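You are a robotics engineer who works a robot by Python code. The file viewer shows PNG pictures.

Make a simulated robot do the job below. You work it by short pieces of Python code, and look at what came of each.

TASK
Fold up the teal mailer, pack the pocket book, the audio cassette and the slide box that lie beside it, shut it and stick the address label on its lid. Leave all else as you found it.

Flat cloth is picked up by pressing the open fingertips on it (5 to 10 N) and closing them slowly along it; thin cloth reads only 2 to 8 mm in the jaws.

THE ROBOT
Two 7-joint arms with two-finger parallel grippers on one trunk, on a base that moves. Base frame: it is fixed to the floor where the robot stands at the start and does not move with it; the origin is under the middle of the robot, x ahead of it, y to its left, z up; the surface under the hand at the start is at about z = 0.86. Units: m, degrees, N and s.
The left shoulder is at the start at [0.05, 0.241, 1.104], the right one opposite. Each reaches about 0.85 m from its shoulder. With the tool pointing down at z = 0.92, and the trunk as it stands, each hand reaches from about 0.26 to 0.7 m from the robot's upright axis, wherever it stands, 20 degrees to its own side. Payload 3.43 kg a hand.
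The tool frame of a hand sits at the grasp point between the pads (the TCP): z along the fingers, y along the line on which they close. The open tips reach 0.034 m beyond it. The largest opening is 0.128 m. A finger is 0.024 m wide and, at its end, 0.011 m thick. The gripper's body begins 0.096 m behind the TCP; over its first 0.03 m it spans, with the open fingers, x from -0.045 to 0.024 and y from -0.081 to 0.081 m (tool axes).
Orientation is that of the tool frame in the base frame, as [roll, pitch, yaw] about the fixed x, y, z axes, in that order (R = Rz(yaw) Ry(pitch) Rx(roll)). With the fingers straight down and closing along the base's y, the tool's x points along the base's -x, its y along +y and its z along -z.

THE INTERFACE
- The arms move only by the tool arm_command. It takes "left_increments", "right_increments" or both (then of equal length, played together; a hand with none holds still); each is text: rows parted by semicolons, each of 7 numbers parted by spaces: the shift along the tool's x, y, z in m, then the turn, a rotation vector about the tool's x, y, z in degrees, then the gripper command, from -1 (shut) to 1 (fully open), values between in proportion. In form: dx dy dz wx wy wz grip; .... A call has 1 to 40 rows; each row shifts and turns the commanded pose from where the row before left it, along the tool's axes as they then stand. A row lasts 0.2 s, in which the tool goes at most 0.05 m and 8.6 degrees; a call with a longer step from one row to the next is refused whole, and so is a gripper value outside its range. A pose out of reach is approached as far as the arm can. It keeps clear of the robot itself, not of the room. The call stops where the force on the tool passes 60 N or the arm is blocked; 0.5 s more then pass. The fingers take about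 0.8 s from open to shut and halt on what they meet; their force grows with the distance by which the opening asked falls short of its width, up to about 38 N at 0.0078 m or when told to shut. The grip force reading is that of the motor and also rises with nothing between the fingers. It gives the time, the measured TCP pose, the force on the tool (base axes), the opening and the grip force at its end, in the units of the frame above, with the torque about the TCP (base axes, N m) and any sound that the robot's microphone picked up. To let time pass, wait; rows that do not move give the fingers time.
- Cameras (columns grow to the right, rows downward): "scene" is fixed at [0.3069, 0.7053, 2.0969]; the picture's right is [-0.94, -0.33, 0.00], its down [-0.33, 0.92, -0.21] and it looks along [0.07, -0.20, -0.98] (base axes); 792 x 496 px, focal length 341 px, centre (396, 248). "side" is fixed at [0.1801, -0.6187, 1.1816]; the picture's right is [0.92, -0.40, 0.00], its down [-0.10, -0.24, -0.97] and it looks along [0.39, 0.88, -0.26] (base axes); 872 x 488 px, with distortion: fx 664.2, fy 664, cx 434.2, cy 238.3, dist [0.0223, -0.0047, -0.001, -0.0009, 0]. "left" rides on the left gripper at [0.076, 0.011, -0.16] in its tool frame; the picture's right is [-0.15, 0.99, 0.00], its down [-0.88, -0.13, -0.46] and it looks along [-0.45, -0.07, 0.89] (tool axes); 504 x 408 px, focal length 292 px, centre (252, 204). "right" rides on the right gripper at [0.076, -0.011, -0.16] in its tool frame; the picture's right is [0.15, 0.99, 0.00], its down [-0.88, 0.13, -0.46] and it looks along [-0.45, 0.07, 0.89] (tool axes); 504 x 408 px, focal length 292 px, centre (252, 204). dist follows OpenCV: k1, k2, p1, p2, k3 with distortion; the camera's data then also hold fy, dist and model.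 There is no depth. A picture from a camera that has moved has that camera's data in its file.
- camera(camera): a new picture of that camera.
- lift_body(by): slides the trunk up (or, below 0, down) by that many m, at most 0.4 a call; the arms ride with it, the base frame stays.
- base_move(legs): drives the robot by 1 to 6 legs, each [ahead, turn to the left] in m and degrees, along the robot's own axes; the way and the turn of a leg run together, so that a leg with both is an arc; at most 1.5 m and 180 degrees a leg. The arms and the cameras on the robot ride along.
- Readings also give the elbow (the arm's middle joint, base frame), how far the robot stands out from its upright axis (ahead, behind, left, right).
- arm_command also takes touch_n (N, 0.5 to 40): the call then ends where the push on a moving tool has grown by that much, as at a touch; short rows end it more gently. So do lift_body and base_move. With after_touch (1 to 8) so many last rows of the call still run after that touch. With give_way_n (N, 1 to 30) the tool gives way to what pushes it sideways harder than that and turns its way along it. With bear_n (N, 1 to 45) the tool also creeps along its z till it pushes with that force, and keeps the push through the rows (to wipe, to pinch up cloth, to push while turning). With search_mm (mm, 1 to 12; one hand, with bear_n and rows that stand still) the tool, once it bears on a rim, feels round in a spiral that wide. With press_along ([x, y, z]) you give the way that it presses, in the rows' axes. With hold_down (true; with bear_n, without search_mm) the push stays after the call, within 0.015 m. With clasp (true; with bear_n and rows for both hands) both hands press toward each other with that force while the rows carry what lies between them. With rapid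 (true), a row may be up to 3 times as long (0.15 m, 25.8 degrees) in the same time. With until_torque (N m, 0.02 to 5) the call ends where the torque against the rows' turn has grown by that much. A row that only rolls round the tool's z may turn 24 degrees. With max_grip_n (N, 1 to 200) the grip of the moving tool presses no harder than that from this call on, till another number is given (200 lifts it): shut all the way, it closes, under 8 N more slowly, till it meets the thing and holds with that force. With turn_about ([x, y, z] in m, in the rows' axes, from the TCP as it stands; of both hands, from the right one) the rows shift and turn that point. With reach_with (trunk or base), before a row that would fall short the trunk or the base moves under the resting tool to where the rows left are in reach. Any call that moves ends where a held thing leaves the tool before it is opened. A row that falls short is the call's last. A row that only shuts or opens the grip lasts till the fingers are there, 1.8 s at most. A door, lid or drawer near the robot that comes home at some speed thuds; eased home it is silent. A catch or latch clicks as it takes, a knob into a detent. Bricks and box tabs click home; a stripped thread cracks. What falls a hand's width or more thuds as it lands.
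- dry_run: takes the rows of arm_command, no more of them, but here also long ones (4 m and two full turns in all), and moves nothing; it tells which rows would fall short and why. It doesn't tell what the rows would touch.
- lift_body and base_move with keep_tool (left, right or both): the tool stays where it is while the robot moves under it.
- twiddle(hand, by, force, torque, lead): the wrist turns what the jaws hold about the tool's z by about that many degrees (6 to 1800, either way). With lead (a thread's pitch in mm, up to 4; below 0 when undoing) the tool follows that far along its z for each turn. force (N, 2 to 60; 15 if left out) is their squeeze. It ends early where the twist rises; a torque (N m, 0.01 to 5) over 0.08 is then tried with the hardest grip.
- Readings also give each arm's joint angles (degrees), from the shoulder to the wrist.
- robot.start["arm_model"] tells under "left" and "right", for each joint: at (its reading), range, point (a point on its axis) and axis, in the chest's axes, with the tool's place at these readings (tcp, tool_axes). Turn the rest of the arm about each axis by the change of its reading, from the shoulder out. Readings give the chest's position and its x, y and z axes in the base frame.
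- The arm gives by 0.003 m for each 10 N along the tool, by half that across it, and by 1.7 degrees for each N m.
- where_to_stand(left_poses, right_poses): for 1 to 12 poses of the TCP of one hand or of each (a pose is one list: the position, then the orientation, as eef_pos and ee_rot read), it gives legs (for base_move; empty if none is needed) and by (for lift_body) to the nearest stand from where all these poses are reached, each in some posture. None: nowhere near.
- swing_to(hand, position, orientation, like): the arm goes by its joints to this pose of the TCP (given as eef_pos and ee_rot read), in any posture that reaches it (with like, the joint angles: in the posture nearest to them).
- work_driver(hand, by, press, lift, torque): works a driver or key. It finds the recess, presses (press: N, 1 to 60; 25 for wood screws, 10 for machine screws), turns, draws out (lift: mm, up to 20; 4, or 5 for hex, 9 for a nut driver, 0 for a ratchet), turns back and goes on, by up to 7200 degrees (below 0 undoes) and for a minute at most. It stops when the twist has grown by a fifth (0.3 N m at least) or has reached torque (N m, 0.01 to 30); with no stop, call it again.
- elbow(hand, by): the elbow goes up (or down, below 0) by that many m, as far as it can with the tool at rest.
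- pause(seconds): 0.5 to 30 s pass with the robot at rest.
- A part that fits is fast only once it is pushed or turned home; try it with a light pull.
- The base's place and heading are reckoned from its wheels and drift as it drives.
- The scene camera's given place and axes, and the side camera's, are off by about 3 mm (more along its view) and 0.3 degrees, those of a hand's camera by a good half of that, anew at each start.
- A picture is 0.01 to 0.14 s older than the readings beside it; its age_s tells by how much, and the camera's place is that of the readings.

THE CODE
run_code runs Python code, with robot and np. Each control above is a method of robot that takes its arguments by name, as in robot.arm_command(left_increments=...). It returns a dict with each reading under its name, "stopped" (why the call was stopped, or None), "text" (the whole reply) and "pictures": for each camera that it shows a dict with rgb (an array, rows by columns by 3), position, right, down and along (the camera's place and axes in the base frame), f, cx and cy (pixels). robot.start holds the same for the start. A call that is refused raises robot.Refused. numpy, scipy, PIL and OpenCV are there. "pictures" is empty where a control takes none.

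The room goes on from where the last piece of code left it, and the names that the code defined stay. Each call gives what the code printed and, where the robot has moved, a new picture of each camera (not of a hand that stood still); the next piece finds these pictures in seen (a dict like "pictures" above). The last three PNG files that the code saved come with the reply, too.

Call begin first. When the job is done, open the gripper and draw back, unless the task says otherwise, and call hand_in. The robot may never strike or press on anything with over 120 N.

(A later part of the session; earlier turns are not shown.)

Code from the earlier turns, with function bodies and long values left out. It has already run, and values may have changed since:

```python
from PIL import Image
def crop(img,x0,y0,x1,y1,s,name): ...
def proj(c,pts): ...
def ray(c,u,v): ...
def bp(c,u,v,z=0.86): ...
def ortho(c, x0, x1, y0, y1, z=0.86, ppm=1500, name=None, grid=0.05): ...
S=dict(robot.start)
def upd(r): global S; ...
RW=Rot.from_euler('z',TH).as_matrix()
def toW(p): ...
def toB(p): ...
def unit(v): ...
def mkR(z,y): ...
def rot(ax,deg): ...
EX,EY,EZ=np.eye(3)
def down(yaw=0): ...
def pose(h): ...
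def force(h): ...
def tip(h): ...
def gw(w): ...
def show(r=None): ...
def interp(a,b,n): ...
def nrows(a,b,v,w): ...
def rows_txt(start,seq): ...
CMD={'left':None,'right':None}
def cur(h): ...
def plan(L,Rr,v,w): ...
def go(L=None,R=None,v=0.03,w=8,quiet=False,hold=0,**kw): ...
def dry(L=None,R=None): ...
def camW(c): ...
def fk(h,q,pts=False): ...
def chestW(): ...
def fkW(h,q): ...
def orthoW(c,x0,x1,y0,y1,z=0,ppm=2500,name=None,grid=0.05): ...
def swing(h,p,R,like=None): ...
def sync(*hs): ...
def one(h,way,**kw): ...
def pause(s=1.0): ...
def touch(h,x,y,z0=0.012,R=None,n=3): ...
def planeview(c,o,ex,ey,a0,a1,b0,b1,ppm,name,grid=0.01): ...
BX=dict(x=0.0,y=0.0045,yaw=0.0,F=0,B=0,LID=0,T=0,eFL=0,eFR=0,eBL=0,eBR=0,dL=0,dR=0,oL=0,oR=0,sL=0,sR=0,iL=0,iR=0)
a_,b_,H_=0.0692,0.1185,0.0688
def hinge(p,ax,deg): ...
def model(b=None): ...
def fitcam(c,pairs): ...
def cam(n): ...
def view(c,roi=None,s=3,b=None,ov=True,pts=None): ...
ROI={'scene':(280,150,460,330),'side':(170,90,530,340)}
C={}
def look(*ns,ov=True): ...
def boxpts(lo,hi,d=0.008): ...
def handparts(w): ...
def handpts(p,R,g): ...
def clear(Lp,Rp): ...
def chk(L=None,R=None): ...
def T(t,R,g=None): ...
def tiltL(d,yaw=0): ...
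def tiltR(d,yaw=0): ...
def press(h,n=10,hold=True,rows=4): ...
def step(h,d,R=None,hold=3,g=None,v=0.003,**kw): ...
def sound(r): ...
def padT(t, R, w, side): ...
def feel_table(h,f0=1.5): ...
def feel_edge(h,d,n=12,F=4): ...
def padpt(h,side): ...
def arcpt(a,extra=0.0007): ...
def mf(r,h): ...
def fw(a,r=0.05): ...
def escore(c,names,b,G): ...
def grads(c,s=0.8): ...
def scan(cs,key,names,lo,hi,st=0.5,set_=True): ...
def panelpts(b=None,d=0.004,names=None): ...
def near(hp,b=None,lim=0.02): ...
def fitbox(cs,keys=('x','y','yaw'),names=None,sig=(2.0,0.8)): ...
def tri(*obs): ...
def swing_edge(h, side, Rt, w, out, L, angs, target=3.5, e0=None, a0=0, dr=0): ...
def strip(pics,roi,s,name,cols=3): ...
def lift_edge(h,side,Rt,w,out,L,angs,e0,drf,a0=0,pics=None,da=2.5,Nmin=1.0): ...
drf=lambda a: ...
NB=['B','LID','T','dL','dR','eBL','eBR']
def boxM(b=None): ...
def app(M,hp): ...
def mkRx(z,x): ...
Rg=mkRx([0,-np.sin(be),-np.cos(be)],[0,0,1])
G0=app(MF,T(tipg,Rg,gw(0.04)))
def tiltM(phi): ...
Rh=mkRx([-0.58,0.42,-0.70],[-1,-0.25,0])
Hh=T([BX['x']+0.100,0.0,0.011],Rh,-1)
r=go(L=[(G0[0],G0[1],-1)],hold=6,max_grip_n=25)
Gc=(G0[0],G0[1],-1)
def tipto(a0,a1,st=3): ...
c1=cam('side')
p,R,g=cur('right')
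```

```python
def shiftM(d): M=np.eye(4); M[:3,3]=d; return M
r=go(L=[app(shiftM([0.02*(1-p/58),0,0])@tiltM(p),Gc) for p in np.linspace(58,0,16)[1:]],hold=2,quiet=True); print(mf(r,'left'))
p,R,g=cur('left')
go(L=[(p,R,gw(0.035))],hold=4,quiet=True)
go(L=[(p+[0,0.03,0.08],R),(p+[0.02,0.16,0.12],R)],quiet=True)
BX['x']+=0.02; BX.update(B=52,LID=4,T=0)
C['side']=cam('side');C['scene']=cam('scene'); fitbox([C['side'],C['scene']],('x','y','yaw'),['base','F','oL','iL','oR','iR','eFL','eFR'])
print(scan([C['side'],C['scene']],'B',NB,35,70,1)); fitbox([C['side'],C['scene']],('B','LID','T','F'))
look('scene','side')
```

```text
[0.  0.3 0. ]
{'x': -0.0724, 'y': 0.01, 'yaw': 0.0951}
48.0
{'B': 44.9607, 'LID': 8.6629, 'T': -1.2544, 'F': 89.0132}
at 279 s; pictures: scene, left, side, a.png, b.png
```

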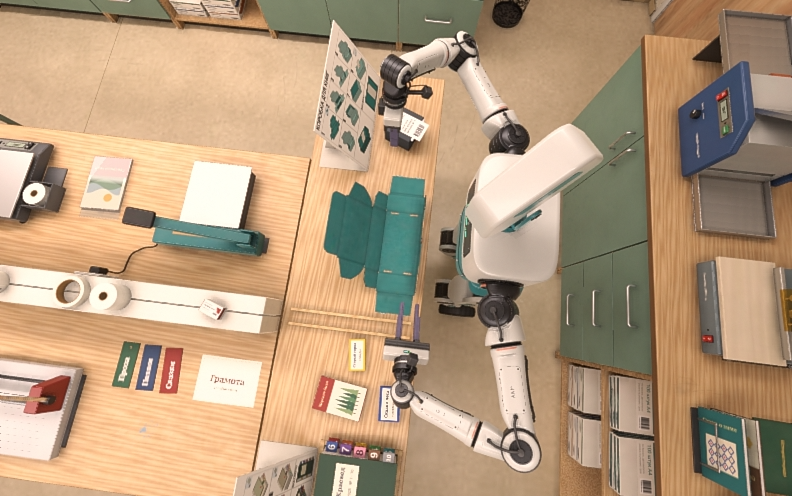

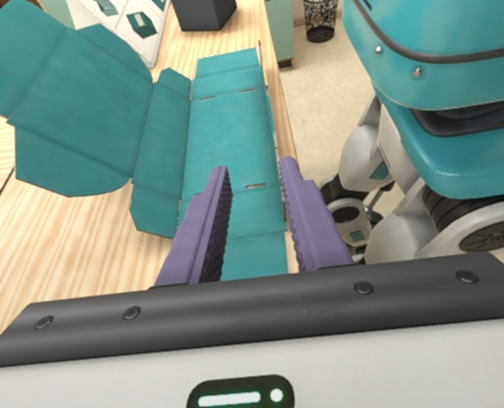

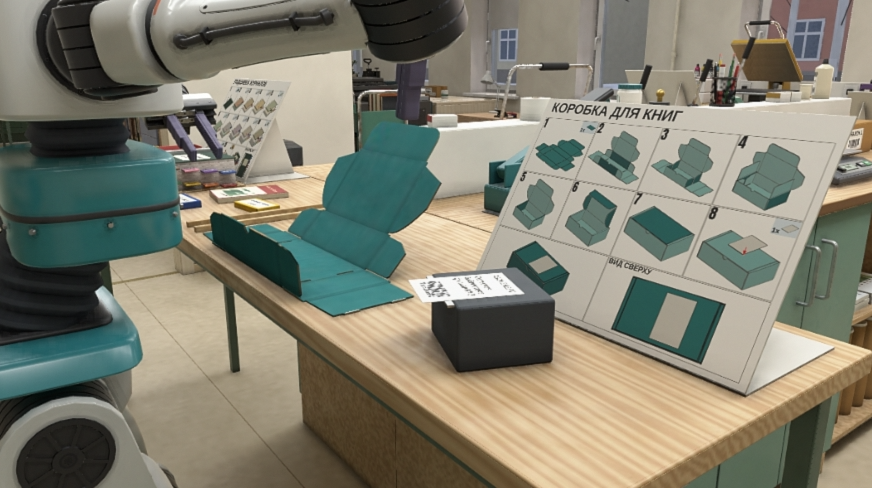

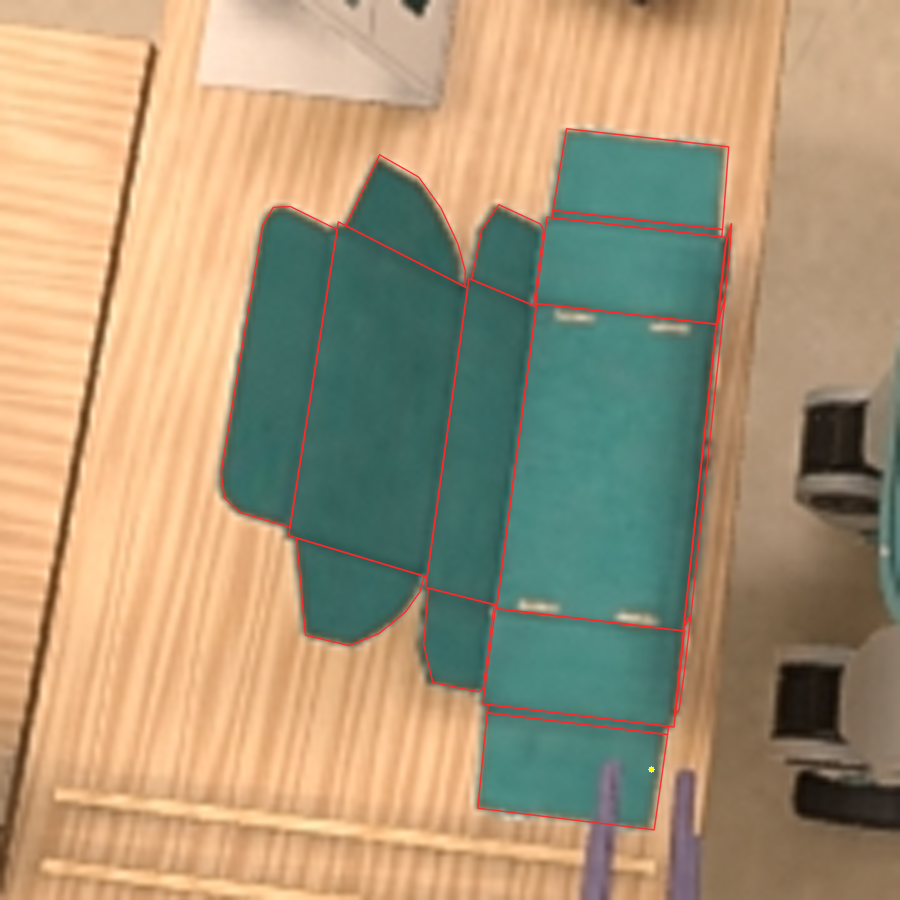

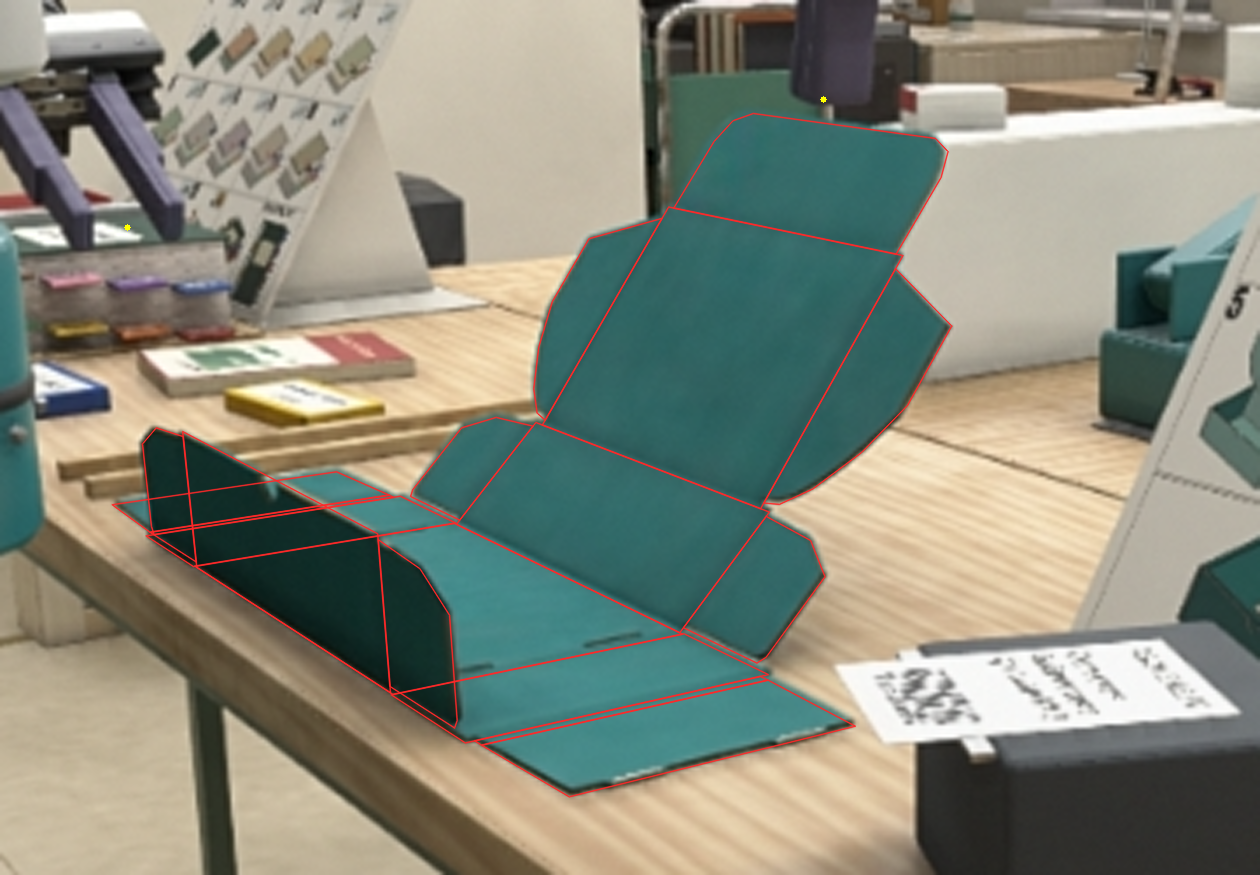

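```python
def handparts(w):
    f=[]
    for s in(1,-1):
        y=sorted([s*w/2,s*(w/2+.011)]); f.append(boxpts([-.012,y[0],-.011],[.012,y[1],.034],.004))
        y=sorted([s*w/2,s*(w/2+.016)]); f.append(boxpts([-.013,y[0],-.096],[.013,y[1],-.011],.006))
    return np.vstack(f),np.vstack([boxpts([-.026,-.081,-.13],[.024,.081,-.096]),boxpts([-.045,-.025,-.145],[-.026,.025,-.1]),boxpts([-.026,-.07,-.15],[.024,.07,-.13]),boxpts([-.038,-.038,-.2],[.038,.038,-.15]),boxpts([-.052,-.052,-.285],[.052,.052,-.2]),boxpts([.04,-.03,-.2],[.11,.03,-.15])])
print('belly',bp(C['scene'],457,250,0.08).round(3),bp(C['scene'],466,235,0.3).round(3))
def onpanel(n,hp,b=None):
    model(b); return app(model.M[n],hp)
ti=np.radians(42)
Rk=mkRx([-np.sin(ti),-np.cos(ti),0],[1,0,0])
tk=np.array([a_+0.038,0.1,0.001])
def backgrip(B,g,back=0): return onpanel('B',T(tk-back*Rk[:,2],Rk,g),{**BX,'B':B})
B0=BX['B']
print('pre',near(backgrip(B0,gw(0.03),0.1)),near(backgrip(B0,gw(0.03),0.05)),near(backgrip(B0,gw(0.03))))
for B in(B0,90,125,135,140):
    b={**BX,'B':B}; print(B,near(backgrip(B,-1),b),model(b)['T'][4].round(3))
Lw=[T([0.0,0.27,0.17],rot(EY,20)@Rg),backgrip(B0,gw(0.03),0.11),backgrip(B0,gw(0.03))]+[backgrip(B,-1) for B in(70,95,120,140)]
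dry(L=Lw)
```

```text
belly [-0.269  0.031  0.08 ] [-0.257  0.034  0.3  ]
pre ['f-dL 10'] ['f-eBL 15', 'f-dL 9'] ['f-B 15', 'f-LID 16', 'f-eBL 15', 'f-dL 9', 'BODY-dL 12', 'BODY-table 18']
44.9607 ['f-B 0', 'f-LID 5', 'f-eBL 1', 'f-dL 1', 'BODY-dL 12', 'BODY-table 18'] [ 0.165 -0.072  0.209]
90 ['f-B 0', 'f-LID 5', 'f-eBL 1', 'f-dL 1', 'BODY-dL 12'] [-0.032 -0.072  0.267]
125 ['f-base 18', 'f-B 0', 'f-LID 5', 'BODY-eFL 15', 'f-eBL 1', 'f-dL 1', 'BODY-dL 12'] [-0.179 -0.072  0.202]
135 ['f-base 13', 'f-B 0', 'f-LID 5', 'BODY-eFL 6', 'f-eBL 1', 'f-dL 1', 'BODY-dL 12', 'f-oL 17', 'BODY-iL 18', 'BODY-table 18'] [-0.211 -0.072  0.169]
140 ['f-base 10', 'f-B 0', 'f-LID 5', 'BODY-eFL 4', 'f-eBL 1', 'f-dL 1', 'BODY-dL 12', 'f-oL 14', 'BODY-sL 17', 'BODY-iL 6', 'BODY-table 7'] [-0.225 -0.072  0.15 ]
every row is in reach
at 279 s; pictures: scene, side
```

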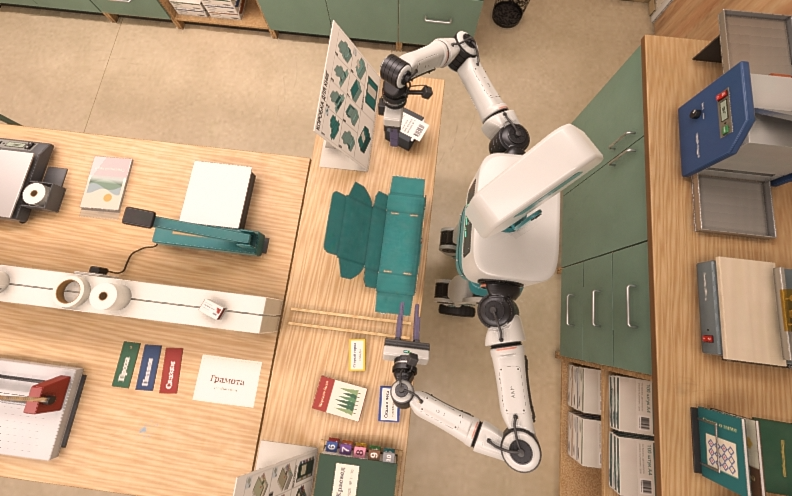

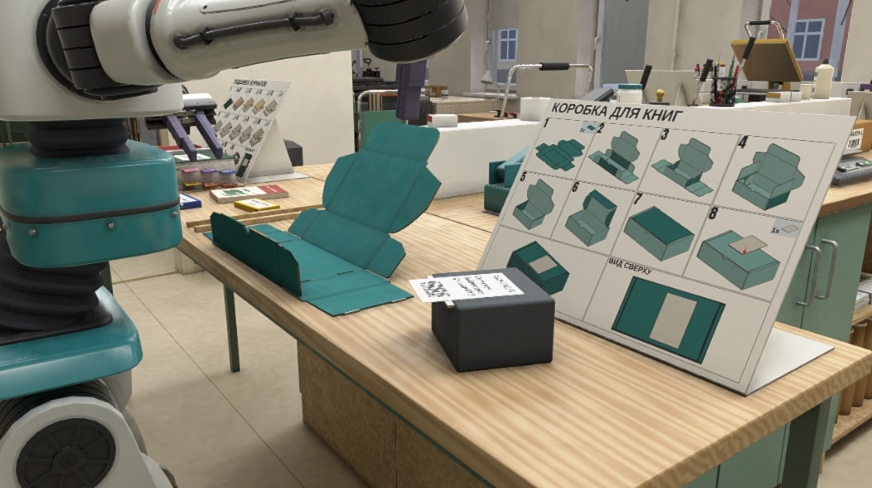

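```python
g22=gw(0.023)
go(L=[T([0.0,0.27,0.17],rot(EY,20)@Rg,g22),backgrip(B0,g22,0.12)],hold=1)
print('err',(pose('left')[0]-CMD['left'][0]).round(4))
go(L=[backgrip(B0,g22)],v=0.012,hold=1,touch_n=4)
c1=cam('left'); Image.fromarray(view(c1,None,2.4)).save('c.png')
r=go(L=[backgrip(B0,-1)],hold=6,max_grip_n=35); print(S['left_finger_force'],mf(r,'left'))
def rollB(a0,a1,st=4):
    n=max(1,int(abs(a1-a0)/st)); r=go(L=[backgrip(p,-1) for p in np.linspace(a0,a1,n+1)[1:]],hold=3,quiet=True)
    print(a1,'L',mf(r,'left'),(RW.T@np.array(S['left_torque'])).round(2),r['stopped'],np.linalg.norm(pose('left')[0]-CMD['left'][0]).round(4) if CMD['left'] else '',S['left_gripper_width'])
rollB(B0,70); rollB(70,100)
BX['B']=100
look('scene','side')
```

```text
t 281.4 stopped None []
  l tcp [0.0982 0.2253 0.1028] tip [0.0821 0.2002 0.0865] z [-0.47 -0.74 -0.48] y [-0.71 -0.    0.7 ] F [ 0.8 -0.3 -0.7] w 0.0227 J [ 75  32 -80  34 -45 112 -61]
  r tcp [-0.0171 -0.2565  0.2813] tip [-0.0172 -0.2505  0.2478] z [-0.    0.18 -0.98] y [0.   0.98 0.18] F [0.2 0.2 0.6] w 0.0003 J [  98   60  -66  110  -68  109 -122]
err [0.0019 0.0006 0.0021]
t 286.6 stopped None []
  l tcp [0.039  0.1378 0.0476] tip [0.023  0.1126 0.0313] z [-0.47 -0.74 -0.48] y [-0.71 -0.    0.7 ] F [-0.   0.4  0.6] w 0.0227 J [ 64  40 -79  65 -45  90 -51]
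  r tcp [-0.0171 -0.2565  0.2813] tip [-0.0172 -0.2506  0.2478] z [-0.    0.18 -0.98] y [0.   0.98 0.18] F [0.4 0.2 0.4] w 0.0003 J [  98   60  -66  110  -68  109 -122]
t 288.5 stopped None []
  l tcp [0.039  0.1379 0.0474] tip [0.023  0.1128 0.031 ] z [-0.47 -0.74 -0.48] y [-0.71 -0.    0.7 ] F [-0.3 -0.1  0.1] w 0.0023 J [ 64  40 -79  65 -45  90 -51]
  r tcp [-0.017  -0.2566  0.2813] tip [-0.0171 -0.2506  0.2478] z [-0.    0.18 -0.98] y [0.   0.98 0.18] F [ 0.1  0.1 -0.5] w 0.0003 J [  98   60  -66  110  -68  109 -122]
38.0 [-0.2 -0.1 -0.1]
70 L [-0.1 -0.3 -0. ] [ 0.04  0.11 -0.02] None 0.0038 0.0023
100 L [ 0.5 -0.   1.1] [ 0.13  0.14 -0.02] None 0.0042 0.0023
at 293 s; pictures: scene, left, side, c.png, a.png, b.png
```

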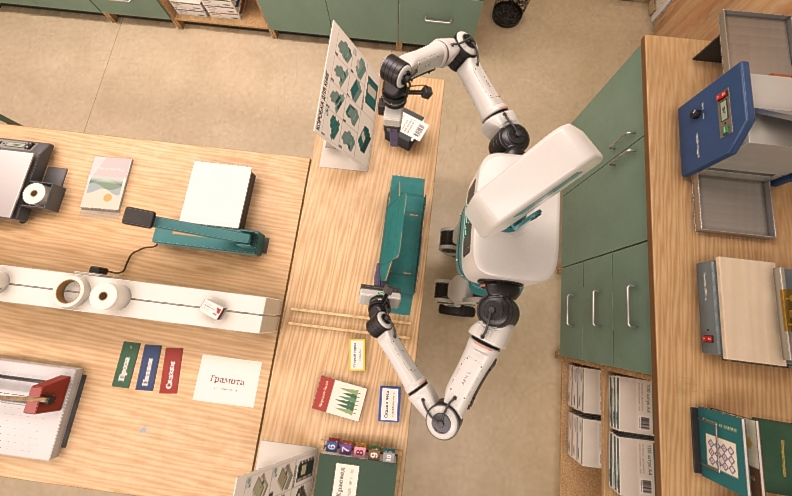

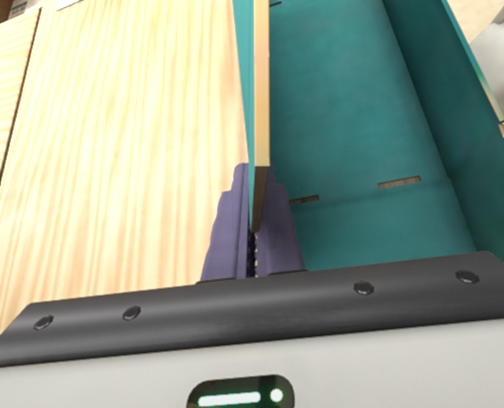

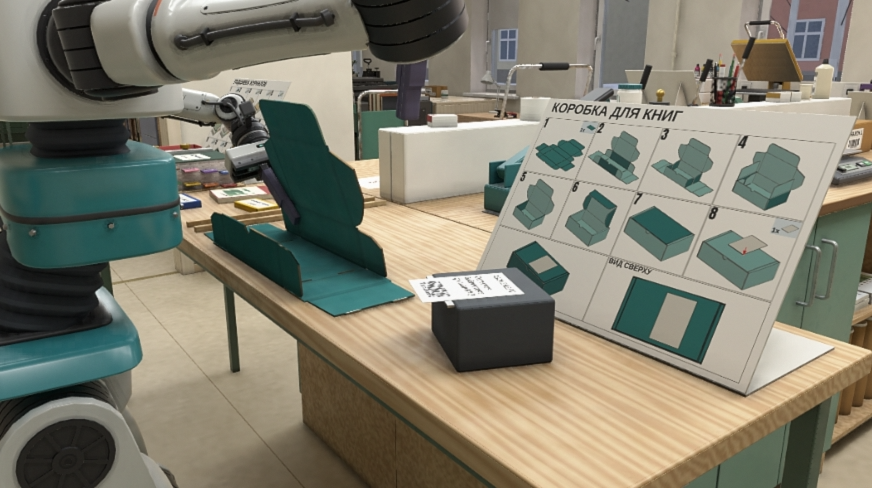

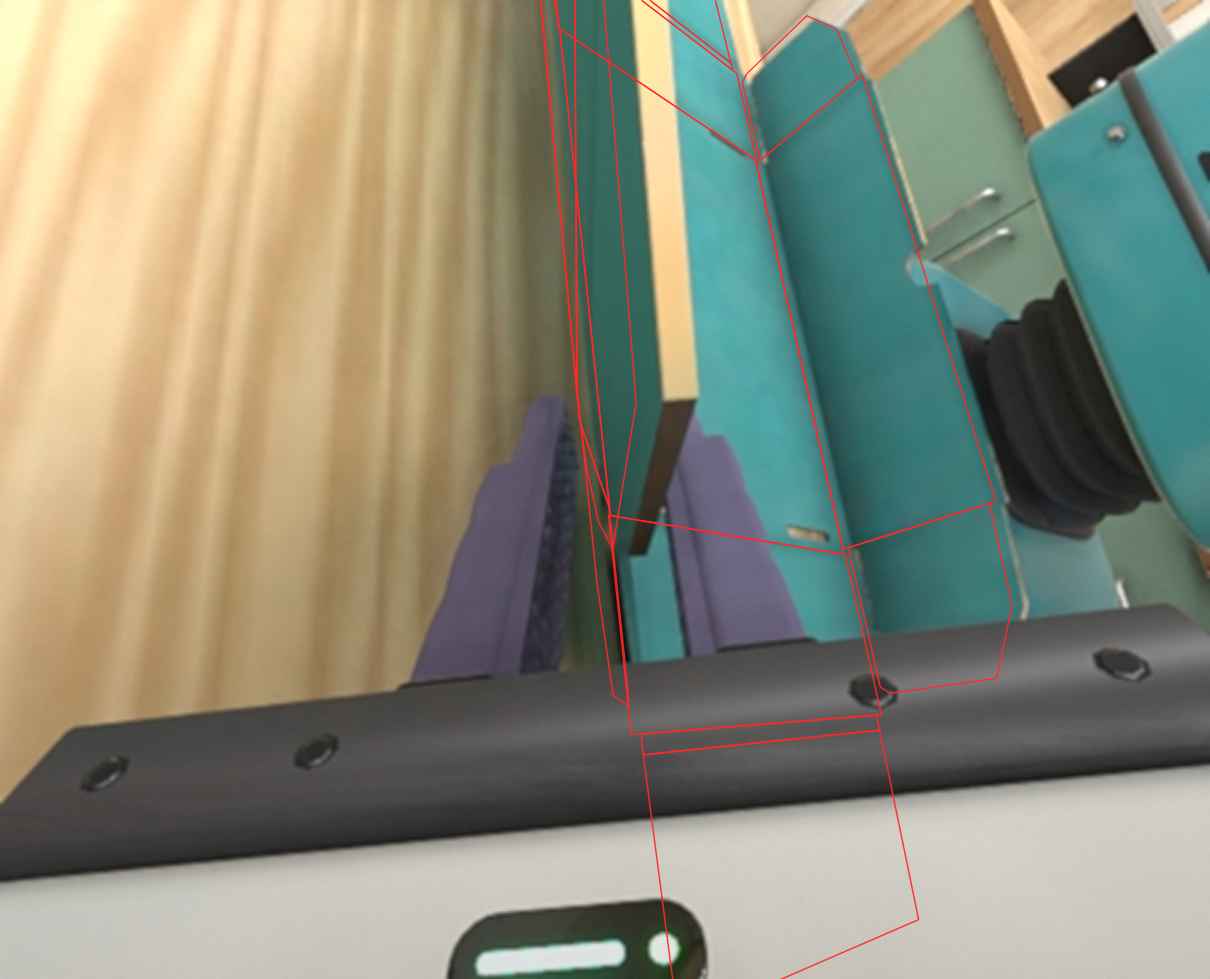

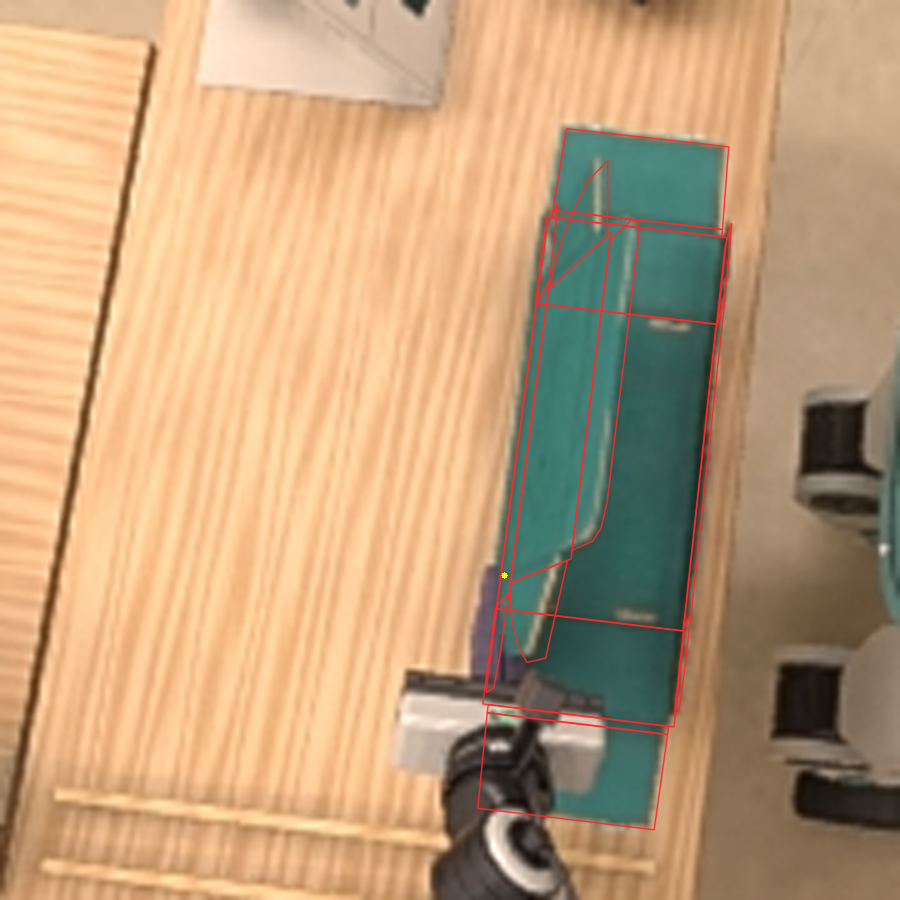

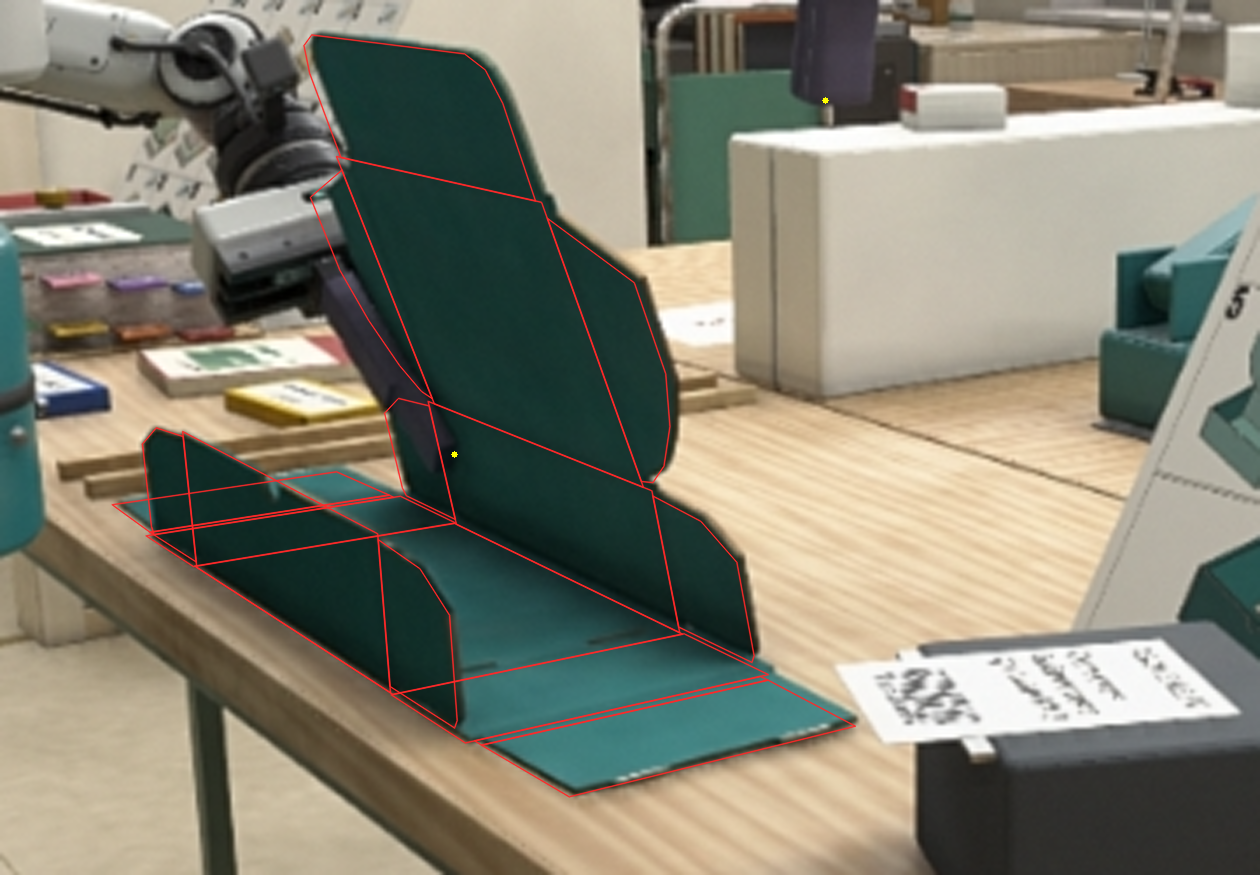

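```python
def fix(h,frac=1.0):
    p,R=pose(h); e=(p-CMD[h][0])*frac; CMD[h]=(CMD[h][0]+e,CMD[h][1]); print('fix',h,e.round(4))
fix('left',0.8)
rollB(100,120); rollB(120,134)
BX['B']=134; c1=cam('side'); Image.fromarray(view(c1,ROI['side'],3.5)).save('c.png')
rollB(134,88)
go(L=[backgrip(88,gw(0.04))],hold=5,quiet=True)
BX['B']=86
C['side']=cam('side');C['scene']=cam('scene'); fitbox([C['side'],C['scene']],('x','y','yaw'),['base','F','oL','iL','oR','iR','eFL','eFR'])
print(scan([C['side']],'B',NB,70,100,1)); fitbox([C['side']],('B','LID','T','F'))
look('left','side')
```

```text
fix left [0.0005 0.0003 0.0033]
120 L [ 0.4 -0.4  3.3] [0.01 0.05 0.08] None 0.0019 0.0023
134 L [0.5 0.8 3.9] [0.14 0.08 0.13] None 0.0015 0.0023
88 L [-0.6  0.2  4.9] [ 0.08  0.02 -0.01] None 0.0012 0.0023
{'x': -0.073, 'y': 0.0079, 'yaw': -0.253}
88.0
{'B': 85.852, 'LID': 12.0122, 'T': 2.7794, 'F': 88.7549}
at 301 s; pictures: scene, left, side, c.png, a.png, b.png
```

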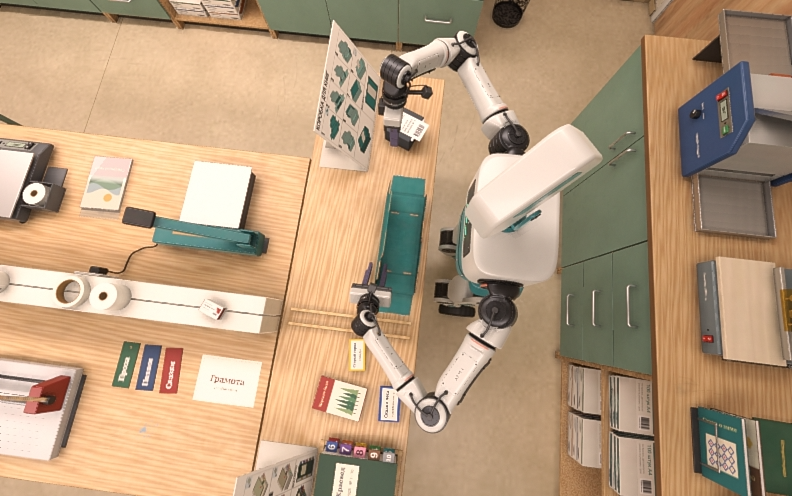

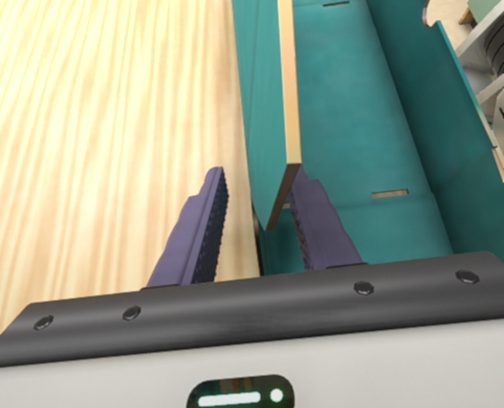

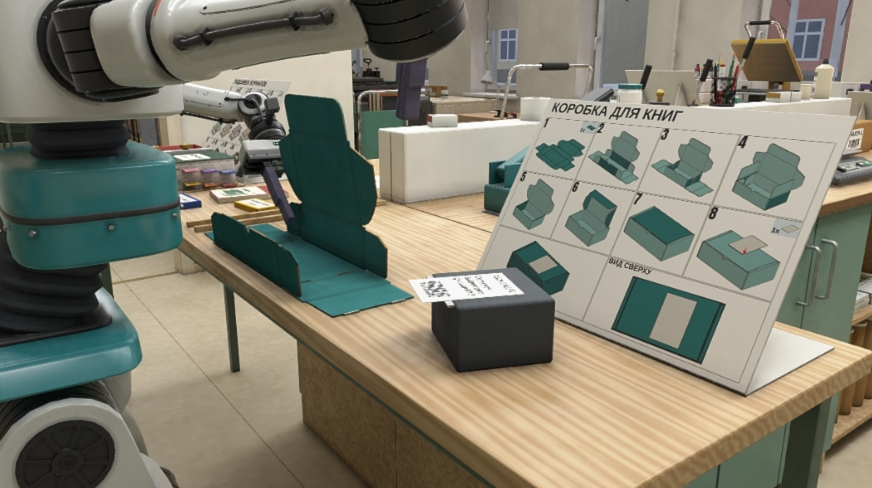

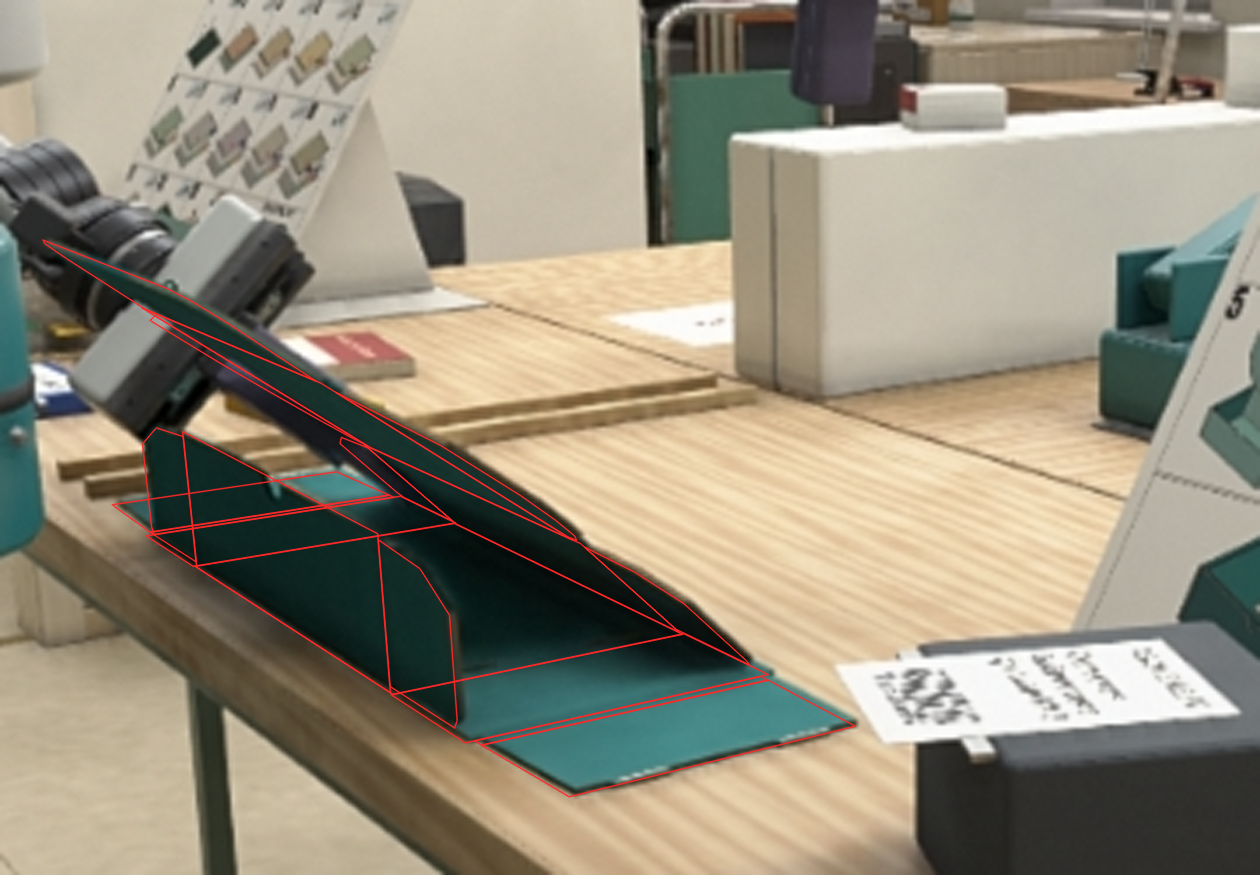

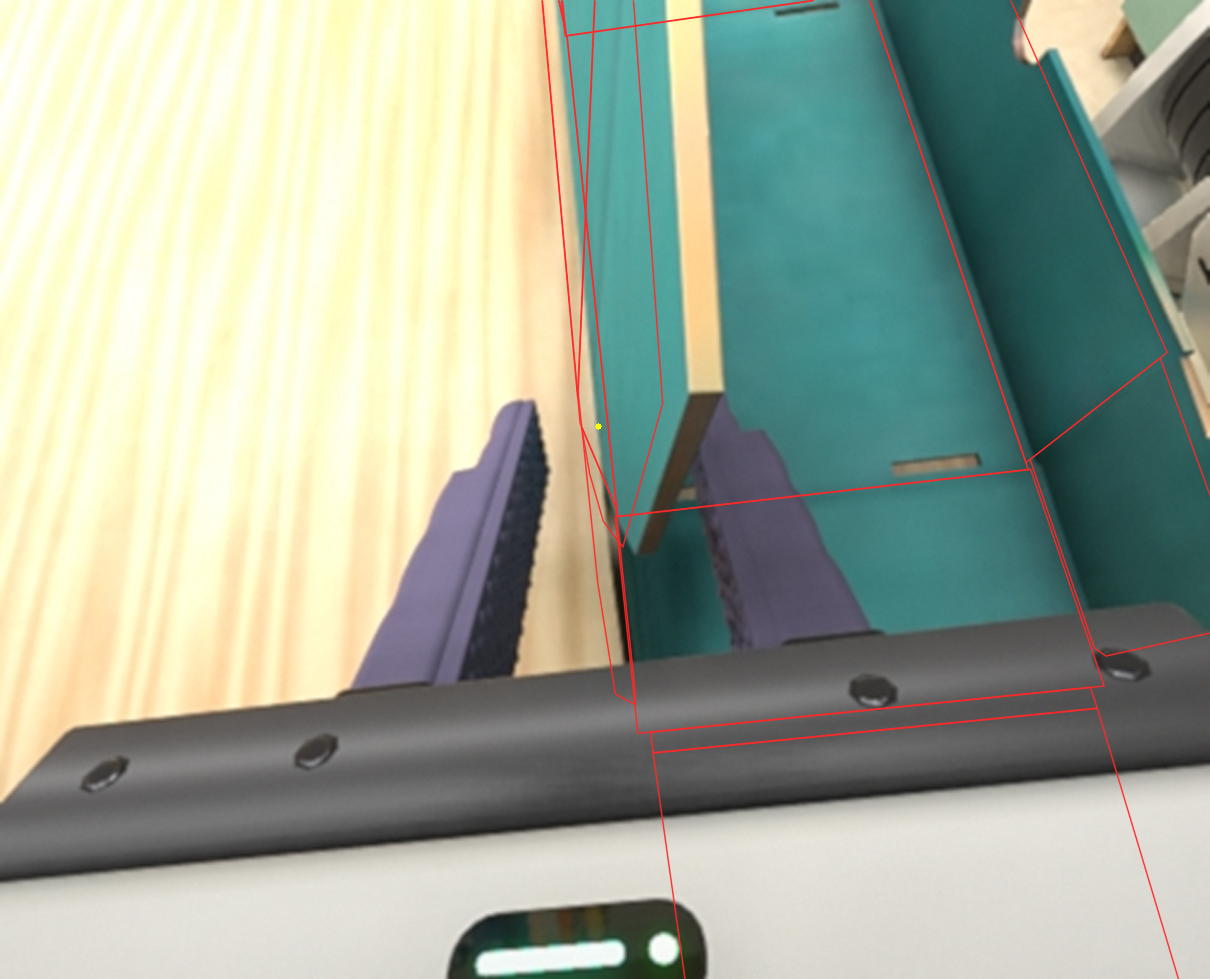

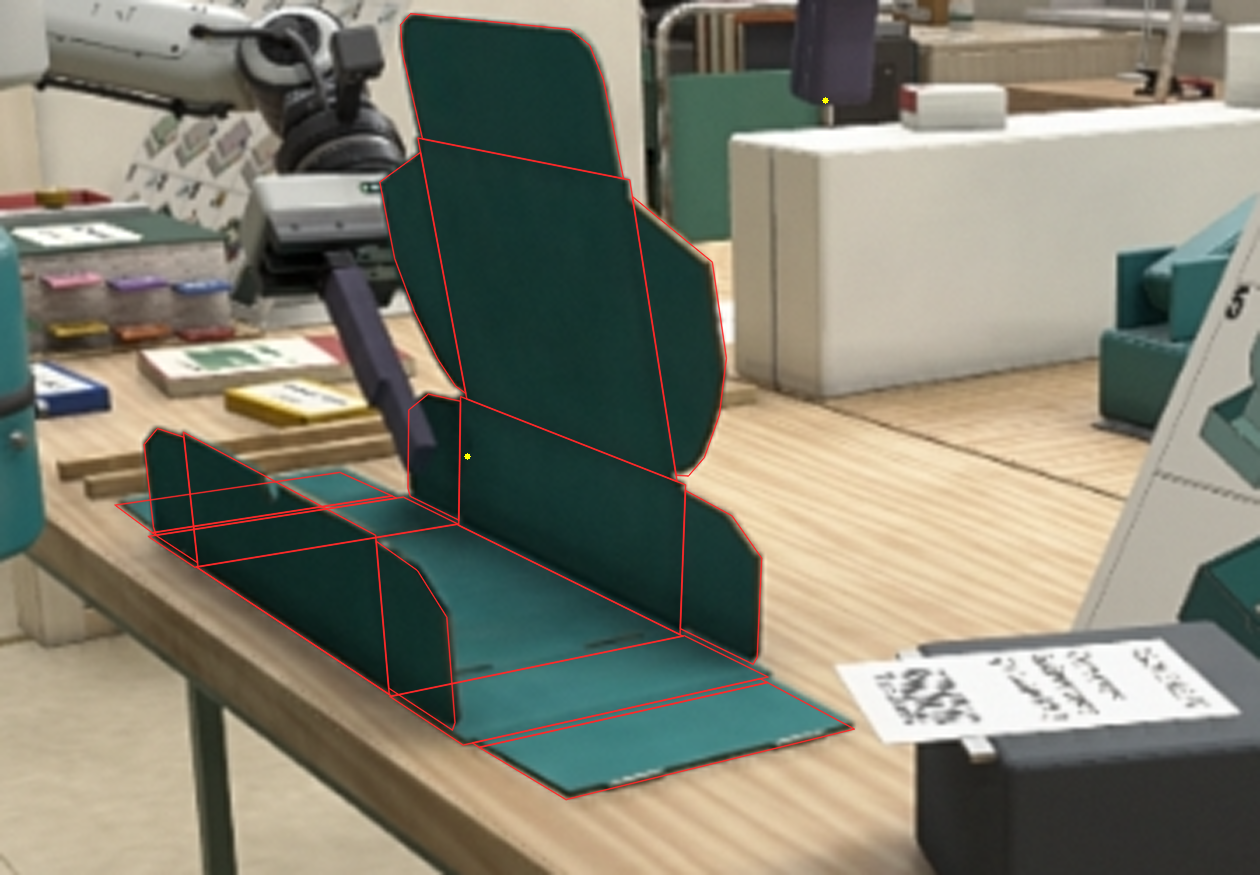

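```python
go(L=[backgrip(87,gw(0.04))],quiet=True); go(L=[backgrip(87,-1)],hold=6,quiet=True)
rollB(87,120); rollB(120,138); rollB(138,89)
go(L=[backgrip(89,gw(0.04))],hold=5,quiet=True)
BX['B']=89
C['side']=cam('side');C['scene']=cam('scene'); fitbox([C['side'],C['scene']],('x','y','yaw'),['base','F','oL','iL','oR','iR','eFL','eFR'])
print(scan([C['side']],'B',['B','eBR'],80,100,0.5)); fitbox([C['side']],('B','LID','T','F'))
ti=np.radians(25); Rk=mkRx([-np.sin(ti),-np.cos(ti),0],[1,0,0]); tk=np.array([a_+0.03,0.083,0.001])
print(near(backgrip(BX['B'],-1)),near(backgrip(BX['B'],-1),{**BX,'LID':-45}))
go(L=[backgrip(BX['B'],gw(0.04))],w=4,hold=1)
look('left','side')
```

```text
120 L [-0.1  0.7  1.1] [ 0.01  0.09 -0.09] None 0.0009 0.0023
138 L [0.9 0.4 4.9] [ 0.19  0.46 -0.02] None 0.0031 0.0023
89 L [0.3 0.1 0. ] [-0.03 -0.01 -0.04] None 0.0013 0.0023
{'x': -0.0733, 'y': 0.0078, 'yaw': -0.5184}
85.5
{'B': 86.8606, 'LID': 13.1916, 'T': 2.682, 'F': 88.4045}
['f-base 19', 'f-B 0', 'f-LID 13', 'f-eBL 0', 'f-dL 11'] ['f-base 19', 'f-B 0', 'f-LID 13', 'f-eBL 0', 'f-dL 10']
t 313.3 stopped None []
  l tcp [0.0004 0.122  0.0461] tip [-0.0006  0.0912  0.0317] z [-0.03 -0.91 -0.42] y [-1.    0.01  0.05] F [ 0.7 -0.6  0.5] w 0.0404 J [ 57  63 -83 102 -37  47 -90]
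  r tcp [-0.0171 -0.2565  0.2814] tip [-0.0172 -0.2505  0.2479] z [-0.    0.18 -0.98] y [0.   0.98 0.18] F [ 0.6  0.3 -0.9] w 0.0003 J [ 100   60  -67  110  -67  109 -123]
at 313 s; pictures: scene, left, side, a.png, b.png
```

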